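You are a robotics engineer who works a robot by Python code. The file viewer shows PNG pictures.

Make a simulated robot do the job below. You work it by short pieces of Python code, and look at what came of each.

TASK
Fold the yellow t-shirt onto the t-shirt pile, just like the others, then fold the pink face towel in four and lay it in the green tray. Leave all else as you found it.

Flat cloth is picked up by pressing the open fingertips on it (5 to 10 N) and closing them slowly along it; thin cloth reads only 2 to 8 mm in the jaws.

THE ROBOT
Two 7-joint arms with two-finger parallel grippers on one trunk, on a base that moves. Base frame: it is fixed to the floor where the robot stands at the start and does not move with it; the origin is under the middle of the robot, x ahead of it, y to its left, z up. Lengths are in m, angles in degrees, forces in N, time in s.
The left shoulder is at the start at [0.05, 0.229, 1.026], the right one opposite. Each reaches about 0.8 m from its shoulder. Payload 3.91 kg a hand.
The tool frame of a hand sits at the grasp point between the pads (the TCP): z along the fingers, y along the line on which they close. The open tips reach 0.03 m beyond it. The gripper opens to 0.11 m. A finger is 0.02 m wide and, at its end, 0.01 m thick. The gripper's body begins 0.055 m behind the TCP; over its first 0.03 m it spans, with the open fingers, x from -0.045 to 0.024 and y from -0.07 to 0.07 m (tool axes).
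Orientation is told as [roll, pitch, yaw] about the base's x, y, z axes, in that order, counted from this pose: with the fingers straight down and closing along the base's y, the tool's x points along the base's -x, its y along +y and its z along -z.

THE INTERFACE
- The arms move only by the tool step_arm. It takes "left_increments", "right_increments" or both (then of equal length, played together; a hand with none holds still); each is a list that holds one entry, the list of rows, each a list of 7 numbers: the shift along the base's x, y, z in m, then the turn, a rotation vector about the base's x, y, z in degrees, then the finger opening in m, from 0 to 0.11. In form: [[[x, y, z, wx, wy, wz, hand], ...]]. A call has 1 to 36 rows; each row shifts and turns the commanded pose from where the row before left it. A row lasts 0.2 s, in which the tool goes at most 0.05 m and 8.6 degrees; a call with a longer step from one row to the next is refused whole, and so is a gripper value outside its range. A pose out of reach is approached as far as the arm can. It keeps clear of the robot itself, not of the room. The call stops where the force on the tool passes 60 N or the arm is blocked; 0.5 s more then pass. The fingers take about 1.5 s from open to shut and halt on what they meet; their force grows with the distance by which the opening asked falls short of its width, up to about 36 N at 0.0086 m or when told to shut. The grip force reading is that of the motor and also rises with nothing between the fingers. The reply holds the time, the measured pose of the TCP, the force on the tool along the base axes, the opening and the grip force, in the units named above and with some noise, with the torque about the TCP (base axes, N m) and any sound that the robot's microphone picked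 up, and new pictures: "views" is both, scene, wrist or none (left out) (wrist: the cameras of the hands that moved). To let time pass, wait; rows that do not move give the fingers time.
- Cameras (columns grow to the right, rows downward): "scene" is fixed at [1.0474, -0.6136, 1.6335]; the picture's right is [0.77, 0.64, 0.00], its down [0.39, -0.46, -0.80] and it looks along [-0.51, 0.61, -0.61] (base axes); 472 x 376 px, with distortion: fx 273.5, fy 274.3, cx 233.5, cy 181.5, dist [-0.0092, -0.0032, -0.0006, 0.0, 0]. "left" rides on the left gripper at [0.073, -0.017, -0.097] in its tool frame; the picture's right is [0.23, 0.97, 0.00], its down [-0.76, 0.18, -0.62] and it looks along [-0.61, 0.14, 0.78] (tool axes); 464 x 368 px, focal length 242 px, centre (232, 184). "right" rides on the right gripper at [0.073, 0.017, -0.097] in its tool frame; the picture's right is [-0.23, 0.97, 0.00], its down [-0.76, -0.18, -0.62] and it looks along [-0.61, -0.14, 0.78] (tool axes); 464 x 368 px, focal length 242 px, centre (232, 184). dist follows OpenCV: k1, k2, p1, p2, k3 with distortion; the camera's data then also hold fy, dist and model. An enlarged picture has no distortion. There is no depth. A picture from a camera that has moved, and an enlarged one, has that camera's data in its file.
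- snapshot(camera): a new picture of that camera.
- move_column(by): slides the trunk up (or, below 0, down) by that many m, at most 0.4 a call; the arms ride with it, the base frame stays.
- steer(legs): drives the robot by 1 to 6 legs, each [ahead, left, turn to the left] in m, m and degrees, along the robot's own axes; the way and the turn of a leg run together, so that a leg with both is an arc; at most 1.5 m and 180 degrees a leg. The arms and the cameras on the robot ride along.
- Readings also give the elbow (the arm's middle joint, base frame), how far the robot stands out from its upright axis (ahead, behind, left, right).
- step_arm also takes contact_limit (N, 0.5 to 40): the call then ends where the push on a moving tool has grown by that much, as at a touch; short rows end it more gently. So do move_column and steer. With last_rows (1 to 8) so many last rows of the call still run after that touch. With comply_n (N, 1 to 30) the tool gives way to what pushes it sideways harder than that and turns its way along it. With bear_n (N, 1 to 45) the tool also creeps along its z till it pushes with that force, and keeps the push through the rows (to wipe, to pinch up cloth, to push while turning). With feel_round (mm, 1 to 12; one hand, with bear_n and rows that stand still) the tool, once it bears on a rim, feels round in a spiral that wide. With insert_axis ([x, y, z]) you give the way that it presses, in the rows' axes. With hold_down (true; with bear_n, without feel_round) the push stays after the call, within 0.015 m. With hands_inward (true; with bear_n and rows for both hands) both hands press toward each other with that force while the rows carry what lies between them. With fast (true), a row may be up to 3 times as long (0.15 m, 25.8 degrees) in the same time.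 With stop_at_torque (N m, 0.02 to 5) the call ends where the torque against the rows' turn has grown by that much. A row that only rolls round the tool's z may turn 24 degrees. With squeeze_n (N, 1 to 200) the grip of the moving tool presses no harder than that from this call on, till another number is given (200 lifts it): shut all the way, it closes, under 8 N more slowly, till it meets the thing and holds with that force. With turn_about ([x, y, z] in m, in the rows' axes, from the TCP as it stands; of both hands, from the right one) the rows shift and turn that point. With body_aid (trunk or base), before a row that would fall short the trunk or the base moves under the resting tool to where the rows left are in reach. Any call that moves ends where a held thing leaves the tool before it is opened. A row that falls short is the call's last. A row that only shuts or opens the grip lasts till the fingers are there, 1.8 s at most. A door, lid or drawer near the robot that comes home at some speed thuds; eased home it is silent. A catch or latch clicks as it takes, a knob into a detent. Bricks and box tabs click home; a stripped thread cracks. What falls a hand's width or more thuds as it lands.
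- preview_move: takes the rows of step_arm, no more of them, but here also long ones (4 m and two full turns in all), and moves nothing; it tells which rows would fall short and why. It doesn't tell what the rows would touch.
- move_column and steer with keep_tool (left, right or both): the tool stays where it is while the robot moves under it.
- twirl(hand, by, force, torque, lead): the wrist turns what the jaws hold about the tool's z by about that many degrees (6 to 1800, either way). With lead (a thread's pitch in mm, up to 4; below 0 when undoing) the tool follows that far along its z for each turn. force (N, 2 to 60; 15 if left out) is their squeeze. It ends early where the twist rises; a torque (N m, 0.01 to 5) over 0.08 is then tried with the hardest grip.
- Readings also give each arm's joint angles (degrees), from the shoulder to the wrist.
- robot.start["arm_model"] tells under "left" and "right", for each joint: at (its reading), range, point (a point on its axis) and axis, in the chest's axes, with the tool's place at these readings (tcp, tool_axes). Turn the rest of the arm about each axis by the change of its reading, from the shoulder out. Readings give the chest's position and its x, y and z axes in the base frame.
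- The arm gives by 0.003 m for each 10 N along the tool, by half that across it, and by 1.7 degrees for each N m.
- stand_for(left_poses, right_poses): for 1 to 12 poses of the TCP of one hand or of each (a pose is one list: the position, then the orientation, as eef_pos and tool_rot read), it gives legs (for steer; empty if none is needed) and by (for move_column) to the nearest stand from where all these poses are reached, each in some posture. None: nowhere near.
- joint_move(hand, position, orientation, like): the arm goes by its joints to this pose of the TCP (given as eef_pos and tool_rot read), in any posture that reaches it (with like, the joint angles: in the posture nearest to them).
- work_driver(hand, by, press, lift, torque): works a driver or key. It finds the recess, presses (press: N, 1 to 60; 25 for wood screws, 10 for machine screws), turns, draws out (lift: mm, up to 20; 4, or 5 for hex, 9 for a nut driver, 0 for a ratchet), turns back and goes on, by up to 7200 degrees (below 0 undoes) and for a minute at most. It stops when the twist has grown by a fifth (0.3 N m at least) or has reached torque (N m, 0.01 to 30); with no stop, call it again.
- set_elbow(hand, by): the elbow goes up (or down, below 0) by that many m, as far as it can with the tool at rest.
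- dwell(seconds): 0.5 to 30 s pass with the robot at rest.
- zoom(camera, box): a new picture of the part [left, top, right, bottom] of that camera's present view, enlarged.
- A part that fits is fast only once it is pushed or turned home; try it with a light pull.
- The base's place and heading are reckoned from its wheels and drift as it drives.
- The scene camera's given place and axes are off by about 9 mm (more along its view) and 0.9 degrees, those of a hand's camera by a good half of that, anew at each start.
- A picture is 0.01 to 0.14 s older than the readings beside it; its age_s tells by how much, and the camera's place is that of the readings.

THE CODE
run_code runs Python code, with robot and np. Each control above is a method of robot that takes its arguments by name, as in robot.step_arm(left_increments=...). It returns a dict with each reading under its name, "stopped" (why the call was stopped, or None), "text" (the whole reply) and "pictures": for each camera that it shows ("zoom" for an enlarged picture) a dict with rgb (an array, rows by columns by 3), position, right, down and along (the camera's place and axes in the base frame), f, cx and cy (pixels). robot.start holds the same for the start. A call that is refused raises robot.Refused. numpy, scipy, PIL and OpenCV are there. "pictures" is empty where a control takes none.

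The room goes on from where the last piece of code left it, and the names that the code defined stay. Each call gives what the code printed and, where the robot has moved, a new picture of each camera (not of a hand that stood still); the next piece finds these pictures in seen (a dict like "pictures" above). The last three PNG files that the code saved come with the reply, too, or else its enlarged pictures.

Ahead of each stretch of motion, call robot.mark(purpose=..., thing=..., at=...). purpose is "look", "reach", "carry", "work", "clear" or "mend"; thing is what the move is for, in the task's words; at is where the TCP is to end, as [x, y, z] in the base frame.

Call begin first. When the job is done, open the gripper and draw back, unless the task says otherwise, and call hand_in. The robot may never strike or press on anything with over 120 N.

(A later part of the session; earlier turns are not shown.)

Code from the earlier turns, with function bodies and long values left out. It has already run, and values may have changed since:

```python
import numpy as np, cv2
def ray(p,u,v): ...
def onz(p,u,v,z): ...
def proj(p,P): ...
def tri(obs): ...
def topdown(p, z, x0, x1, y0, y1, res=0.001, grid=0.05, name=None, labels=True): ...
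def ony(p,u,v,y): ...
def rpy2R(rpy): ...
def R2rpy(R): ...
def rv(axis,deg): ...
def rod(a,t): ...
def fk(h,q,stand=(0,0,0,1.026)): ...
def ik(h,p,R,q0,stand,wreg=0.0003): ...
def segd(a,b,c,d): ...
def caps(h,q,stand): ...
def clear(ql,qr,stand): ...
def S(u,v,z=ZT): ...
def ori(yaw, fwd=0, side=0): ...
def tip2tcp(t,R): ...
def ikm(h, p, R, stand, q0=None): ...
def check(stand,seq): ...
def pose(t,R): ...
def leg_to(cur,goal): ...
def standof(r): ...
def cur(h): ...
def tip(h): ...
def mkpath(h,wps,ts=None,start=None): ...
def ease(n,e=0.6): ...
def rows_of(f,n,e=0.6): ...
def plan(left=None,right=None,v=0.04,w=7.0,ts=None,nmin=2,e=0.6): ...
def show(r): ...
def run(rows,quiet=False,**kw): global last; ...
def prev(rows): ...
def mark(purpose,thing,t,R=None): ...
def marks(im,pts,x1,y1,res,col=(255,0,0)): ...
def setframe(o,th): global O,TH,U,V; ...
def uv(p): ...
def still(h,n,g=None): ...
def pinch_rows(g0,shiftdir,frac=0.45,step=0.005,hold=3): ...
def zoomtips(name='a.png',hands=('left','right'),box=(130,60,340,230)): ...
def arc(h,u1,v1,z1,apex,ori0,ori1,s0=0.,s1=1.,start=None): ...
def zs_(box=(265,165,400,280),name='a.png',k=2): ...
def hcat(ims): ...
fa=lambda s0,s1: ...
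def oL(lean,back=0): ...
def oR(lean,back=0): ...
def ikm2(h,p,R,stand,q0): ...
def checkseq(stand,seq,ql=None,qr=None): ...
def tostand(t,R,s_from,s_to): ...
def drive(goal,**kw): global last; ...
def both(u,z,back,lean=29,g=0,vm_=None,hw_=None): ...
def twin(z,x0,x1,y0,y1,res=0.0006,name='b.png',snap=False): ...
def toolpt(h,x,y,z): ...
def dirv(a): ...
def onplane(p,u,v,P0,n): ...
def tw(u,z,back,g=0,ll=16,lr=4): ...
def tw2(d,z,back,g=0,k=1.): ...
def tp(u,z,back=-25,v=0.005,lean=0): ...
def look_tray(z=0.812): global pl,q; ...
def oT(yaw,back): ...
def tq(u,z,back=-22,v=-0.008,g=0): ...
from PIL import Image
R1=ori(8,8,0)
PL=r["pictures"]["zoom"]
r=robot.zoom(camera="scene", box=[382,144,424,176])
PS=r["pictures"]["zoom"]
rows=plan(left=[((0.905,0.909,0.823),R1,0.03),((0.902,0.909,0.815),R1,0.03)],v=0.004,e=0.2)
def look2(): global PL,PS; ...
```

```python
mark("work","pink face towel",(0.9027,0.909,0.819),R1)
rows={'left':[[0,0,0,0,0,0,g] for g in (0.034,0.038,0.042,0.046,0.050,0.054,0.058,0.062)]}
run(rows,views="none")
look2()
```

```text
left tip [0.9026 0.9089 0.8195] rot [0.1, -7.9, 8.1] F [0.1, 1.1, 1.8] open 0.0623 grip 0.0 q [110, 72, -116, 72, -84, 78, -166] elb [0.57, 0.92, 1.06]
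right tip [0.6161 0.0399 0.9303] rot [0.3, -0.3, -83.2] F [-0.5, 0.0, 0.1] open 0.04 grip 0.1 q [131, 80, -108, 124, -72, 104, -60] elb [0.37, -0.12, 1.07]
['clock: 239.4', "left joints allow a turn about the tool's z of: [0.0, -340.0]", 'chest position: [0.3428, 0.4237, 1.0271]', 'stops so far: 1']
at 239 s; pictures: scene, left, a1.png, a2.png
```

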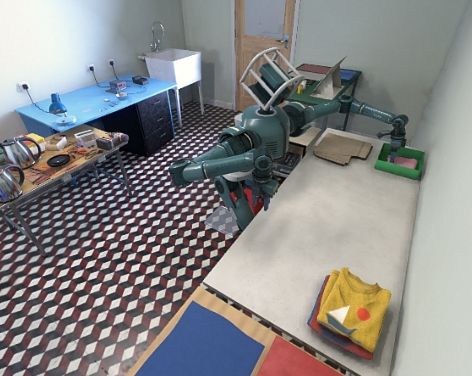

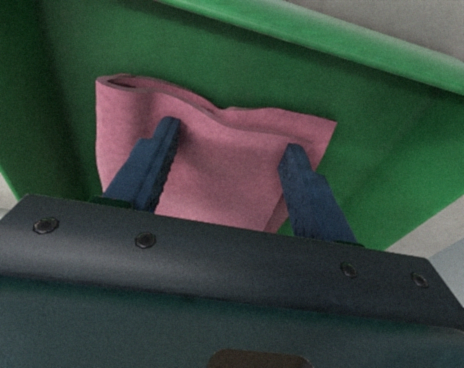

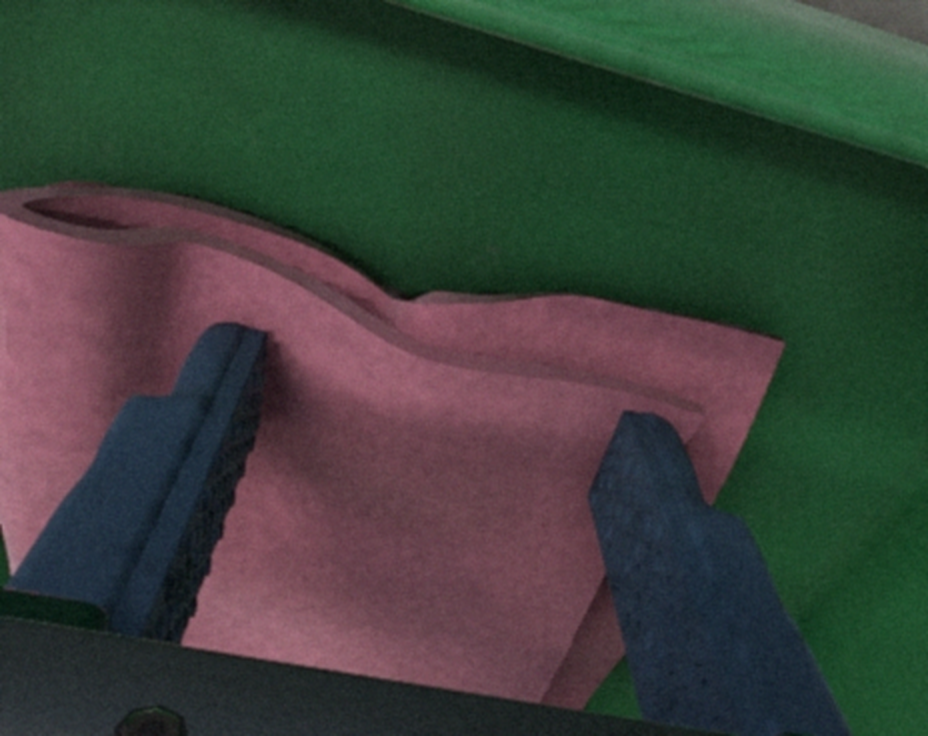

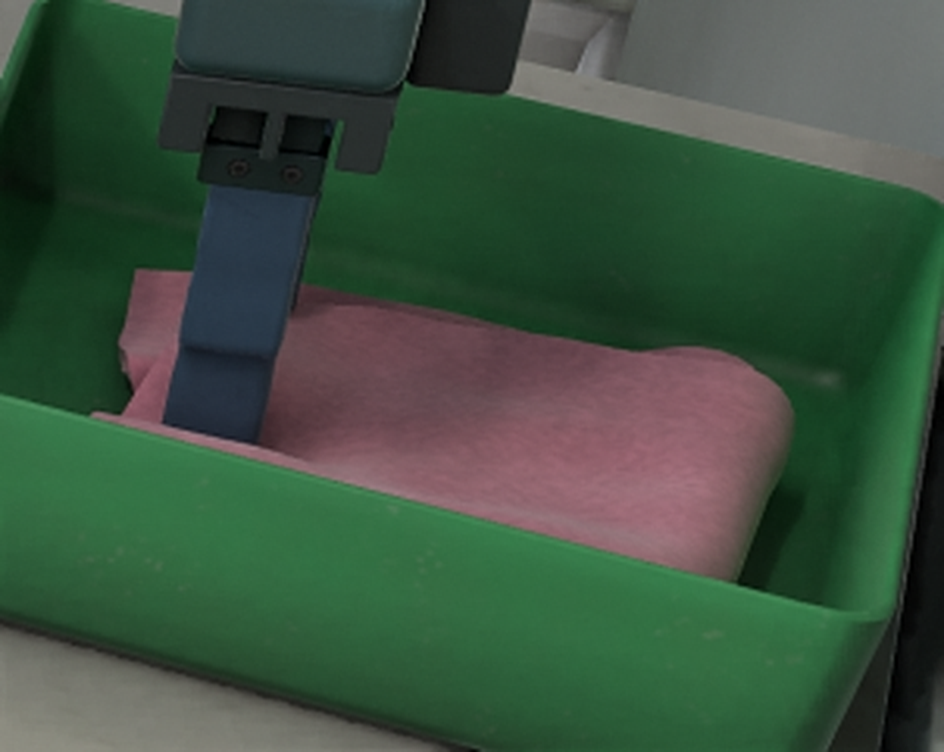

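```python
mark("clear","pink face towel",(0.895,0.905,0.885),R1)
rows=plan(left=[((0.902,0.909,0.845),R1,0.062),((0.893,0.905,0.885),ori(10,8,0),0.08)],v=0.015)
run(rows,views="none")
r=robot.zoom(camera="left", box=[100,60,340,250]); PL=r["pictures"]["zoom"]
Image.fromarray(PL["rgb"]).resize((928,736),Image.LANCZOS).save("a1.png")
r=robot.zoom(camera="scene", box=[382,144,424,176]); PS=r["pictures"]["zoom"]
Image.fromarray(PS["rgb"]).resize((944,752),Image.LANCZOS).save("a2.png")
```

```text
left tip [0.8935 0.9053 0.8842] rot [-0.3, -8.0, 9.7] F [0.2, 0.0, 0.2] open 0.0796 grip 0.1 q [117, 73, -112, 73, -86, 88, -163] elb [0.57, 0.92, 1.07]
right tip [0.6162 0.04   0.9303] rot [0.3, -0.3, -83.2] F [-0.4, 0.0, 0.2] open 0.04 grip 0.0 q [131, 80, -108, 124, -72, 104, -60] elb [0.37, -0.12, 1.07]
['clock: 241.1', "left joints allow a turn about the tool's z of: [10.0, -330.0]", 'chest position: [0.3429, 0.4238, 1.0271]', 'stops so far: 1']
at 241 s; pictures: scene, left, a1.png, a2.png
```

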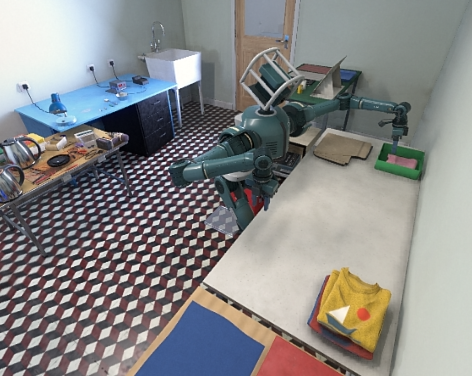

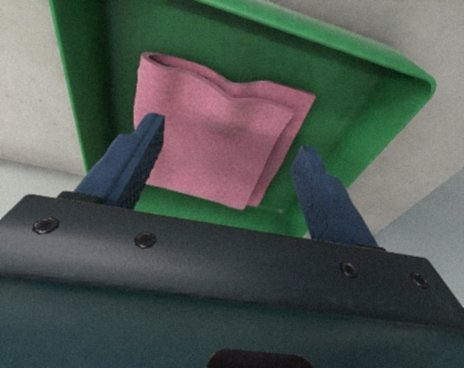

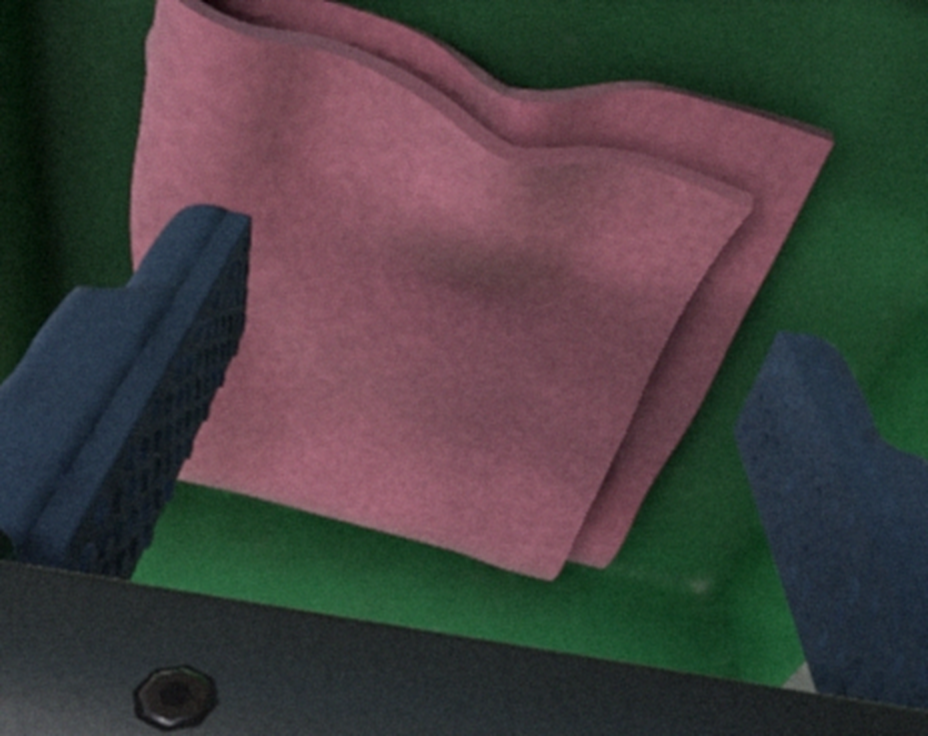

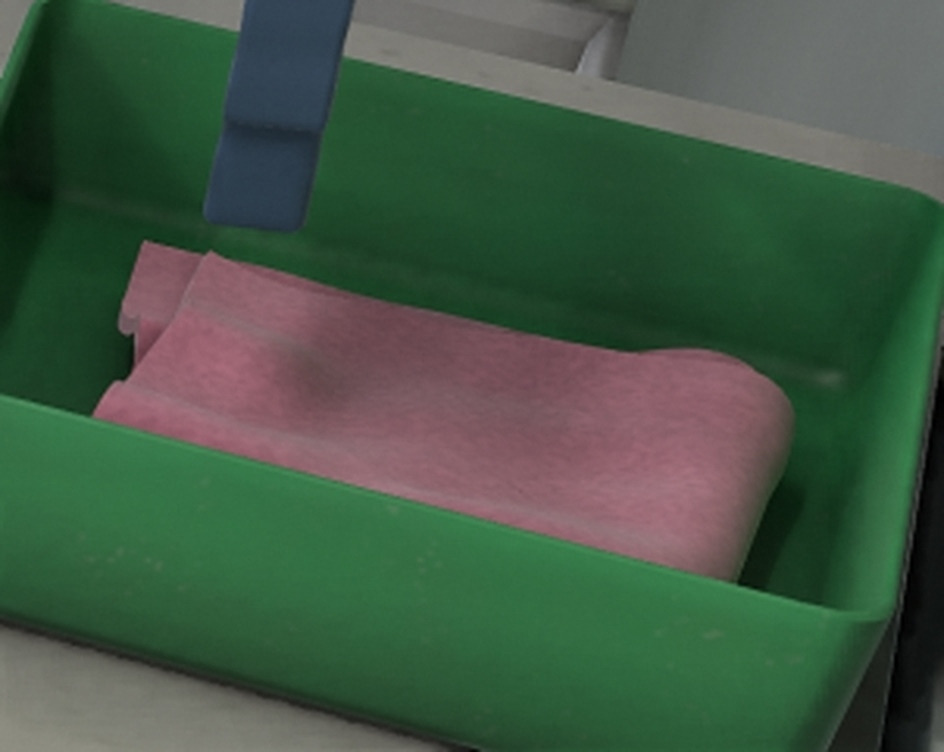

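```python
R2=ori(25,16,0)
mark("clear","pink face towel",(0.76,0.83,0.94),R2)
rows=plan(left=[((0.86,0.89,0.912),ori(14,10,0),0.095),((0.76,0.83,0.94),R2,0.11)],v=0.03)
n=len(rows['left'])
rows['right']=[[0,0,0,0,0,0,float(g)] for g in np.linspace(0.04,0.11,n+1)[1:]]
prev(rows)
run(rows,views="none")
r=robot.snapshot(camera="left"); PL0=r["pictures"]["left"]
uv=proj(PL0,np.array([0.93,0.90,0.815])); print(uv)
u,v=uv
r=robot.zoom(camera="left", box=[int(u-75),int(v-65),int(u+75),int(v+55)]); PL=r["pictures"]["zoom"]
Image.fromarray(PL["rgb"]).resize((928,736),Image.LANCZOS).save("a1.png")
r=robot.zoom(camera="scene", box=[372,128,432,188]); PS=r["pictures"]["zoom"]
Image.fromarray(PS["rgb"]).resize((944,752),Image.LANCZOS).save("a2.png")
r=robot.zoom(camera="scene", box=[295,255,410,365]); 
Image.fromarray(r["pictures"]["zoom"]["rgb"]).resize((944,752),Image.LANCZOS).save("a3.png")
```

```text
rows 8 preview: every row is in reach
left tip [0.7597 0.83   0.9402] rot [0.2, -16.1, 25.0] F [-0.1, 0.0, 0.3] open 0.1087 grip 0.1 q [127, 93, -101, 119, -93, 106, -123] elb [0.47, 0.95, 1.03]
right tip [0.6163 0.04   0.9303] rot [0.3, -0.2, -83.2] F [-0.2, -0.1, 0.1] open 0.1102 grip 0.0 q [131, 80, -108, 124, -72, 104, -60] elb [0.37, -0.12, 1.07]
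['clock: 243.1', "left joints allow a turn about the tool's z of: [40.0, -290.0]", "right joints allow a turn about the tool's z of: [230.0, -110.0]", 'chest position: [0.343, 0.4237, 1.0271]', 'stops so far: 1']
[204.64669301 169.63967403]
at 243 s; pictures: scene, right, left, a1.png, a2.png, a3.png
```

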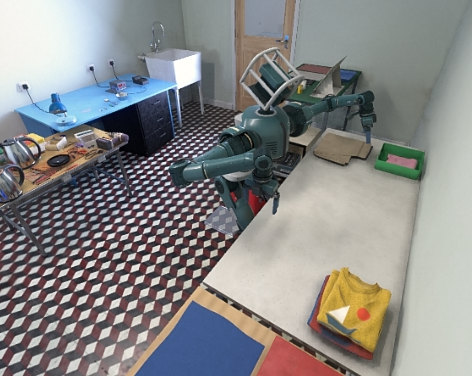

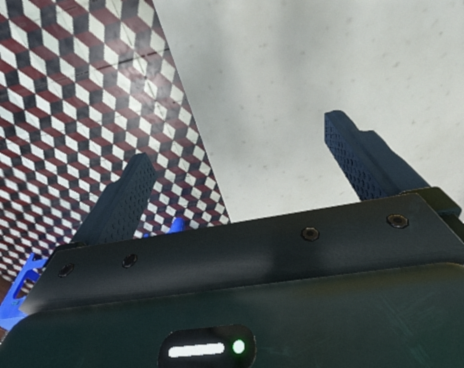

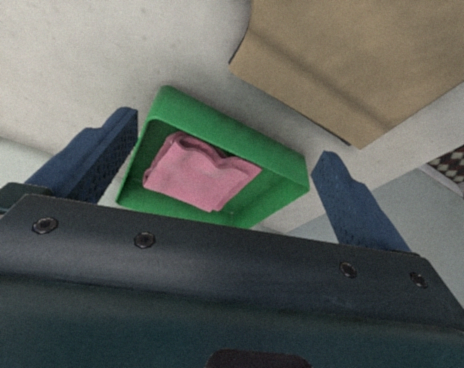

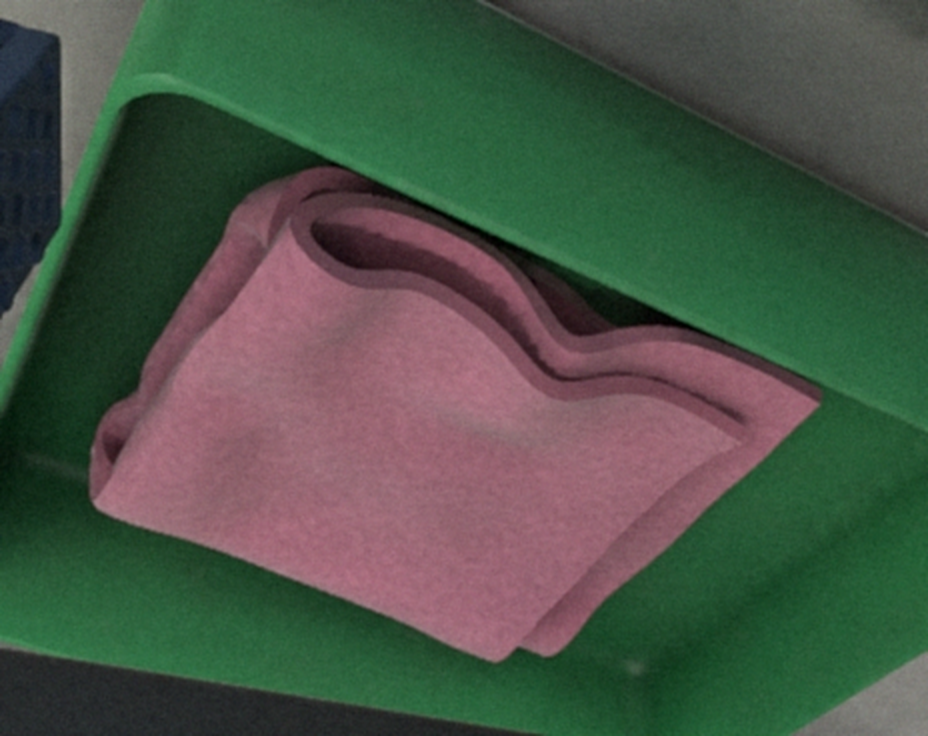

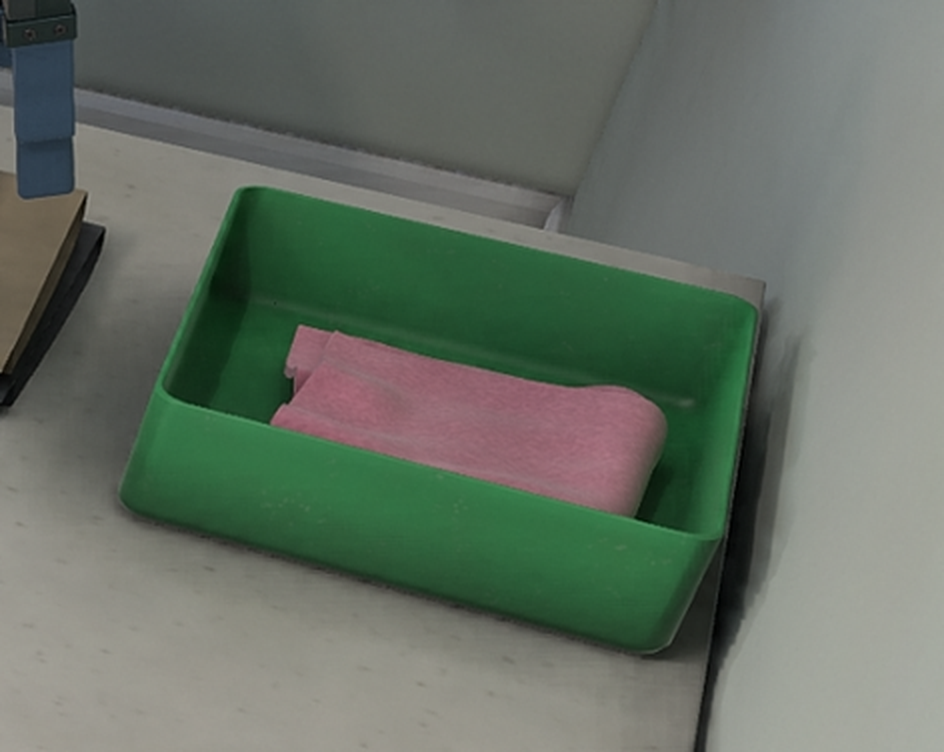

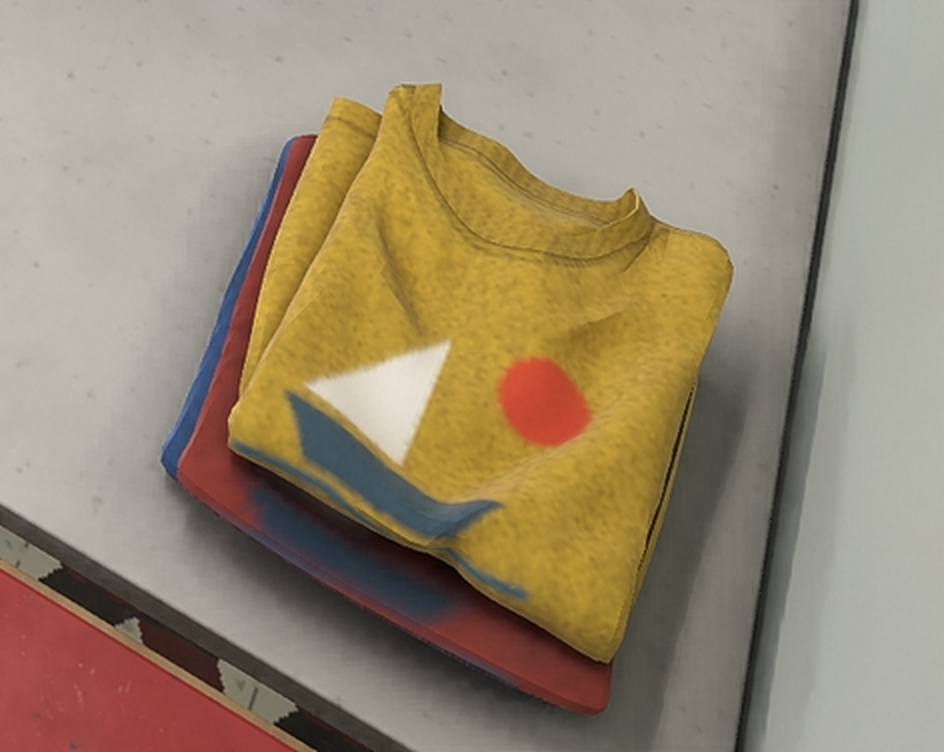

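```python
pairs={'L3 corner':((820,402),(298,326)),'L4 corner':((743,442),(335,332)),'fold top':((295,222),(283,405))}
for k,(a,b) in pairs.items():
    P,e=tri([(PL,a[0]/2,a[1]/2),(PS,b[0]/2,b[1]/2)]); print(k,P.round(3),np.round(e,4))
for k,a,z in [('lower edge a',(530,265),0.806),('lower edge b',(605,325),0.806),('lower fold',(320,170),0.812),('far L4',(497,660),0.825),('far L3',(550,655),0.82),('far fold -y',(93,500),0.825)]:
    print(k,onz(PL,a[0]/2,a[1]/2,z).round(3))
im=topdown(PL,0.815,0.82,1.06,0.78,1.04,res=0.0004,grid=0.02,name=None)
Image.fromarray(np.clip((im/255.)**0.7*255,0,255).astype(np.uint8)).save('a1.png')
r=robot.zoom(camera="left", box=[195,135,265,185])
im=r["pictures"]["zoom"]["rgb"]; PZ=r["pictures"]["zoom"]
Image.fromarray(np.clip((im/255.)**0.55*255,0,255).astype(np.uint8)).resize((928,736),Image.LANCZOS).save("a2.png")
```

```text
L3 corner [0.867 0.959 0.822] [0.0007 0.0007]
L4 corner [0.883 0.949 0.83 ] [0.0007 0.0007]
fold top [0.883 0.835 0.843] [0.0071 0.0071]
lower edge a [0.888 0.889 0.806]
lower edge b [0.893 0.914 0.806]
lower fold [0.889 0.837 0.812]
far L4 [1.018 0.968 0.825]
far L3 [1.012 0.983 0.82 ]
far fold -y [1.021 0.842 0.825]
at 243 s; pictures: a1.png, a2.png
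```

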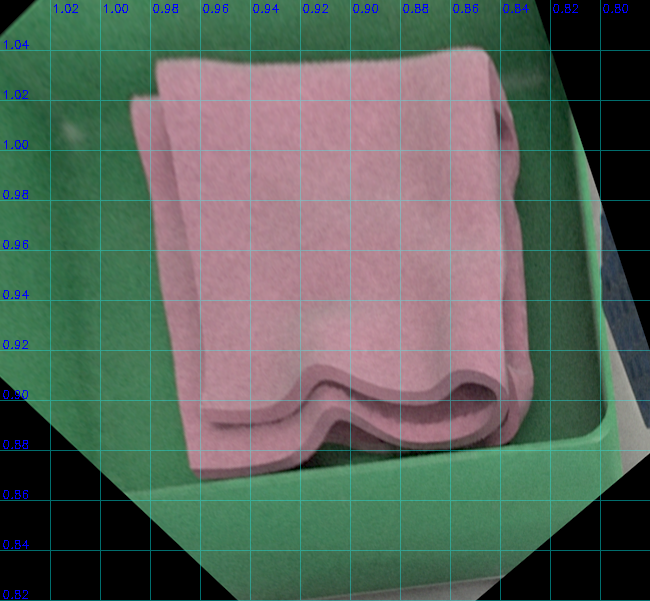

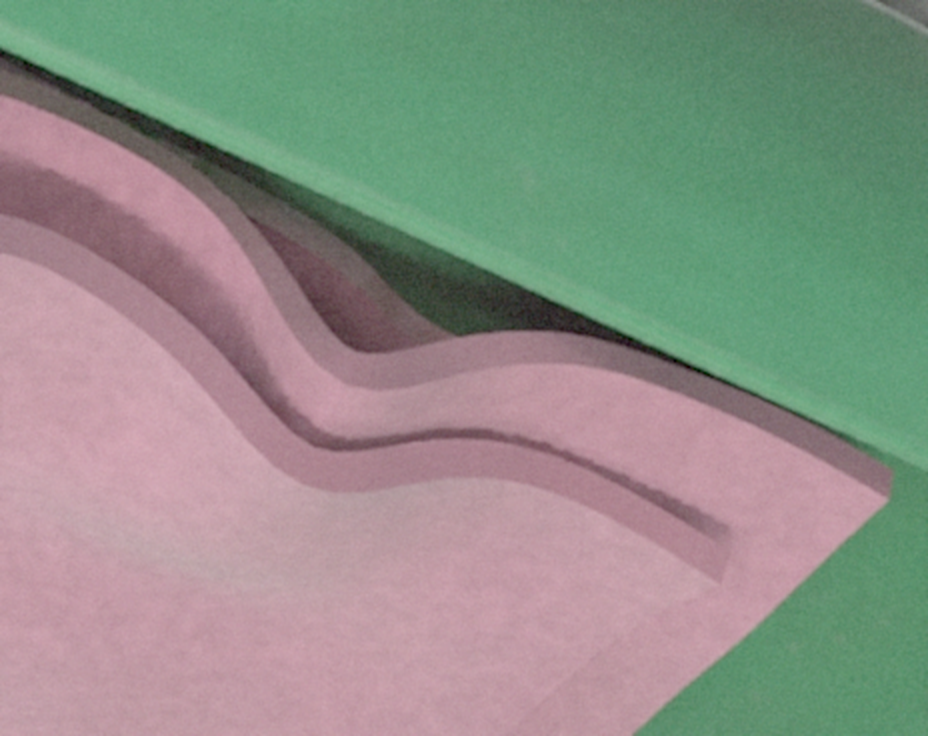

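Request:
hand_in()

```text
Handed in.
```

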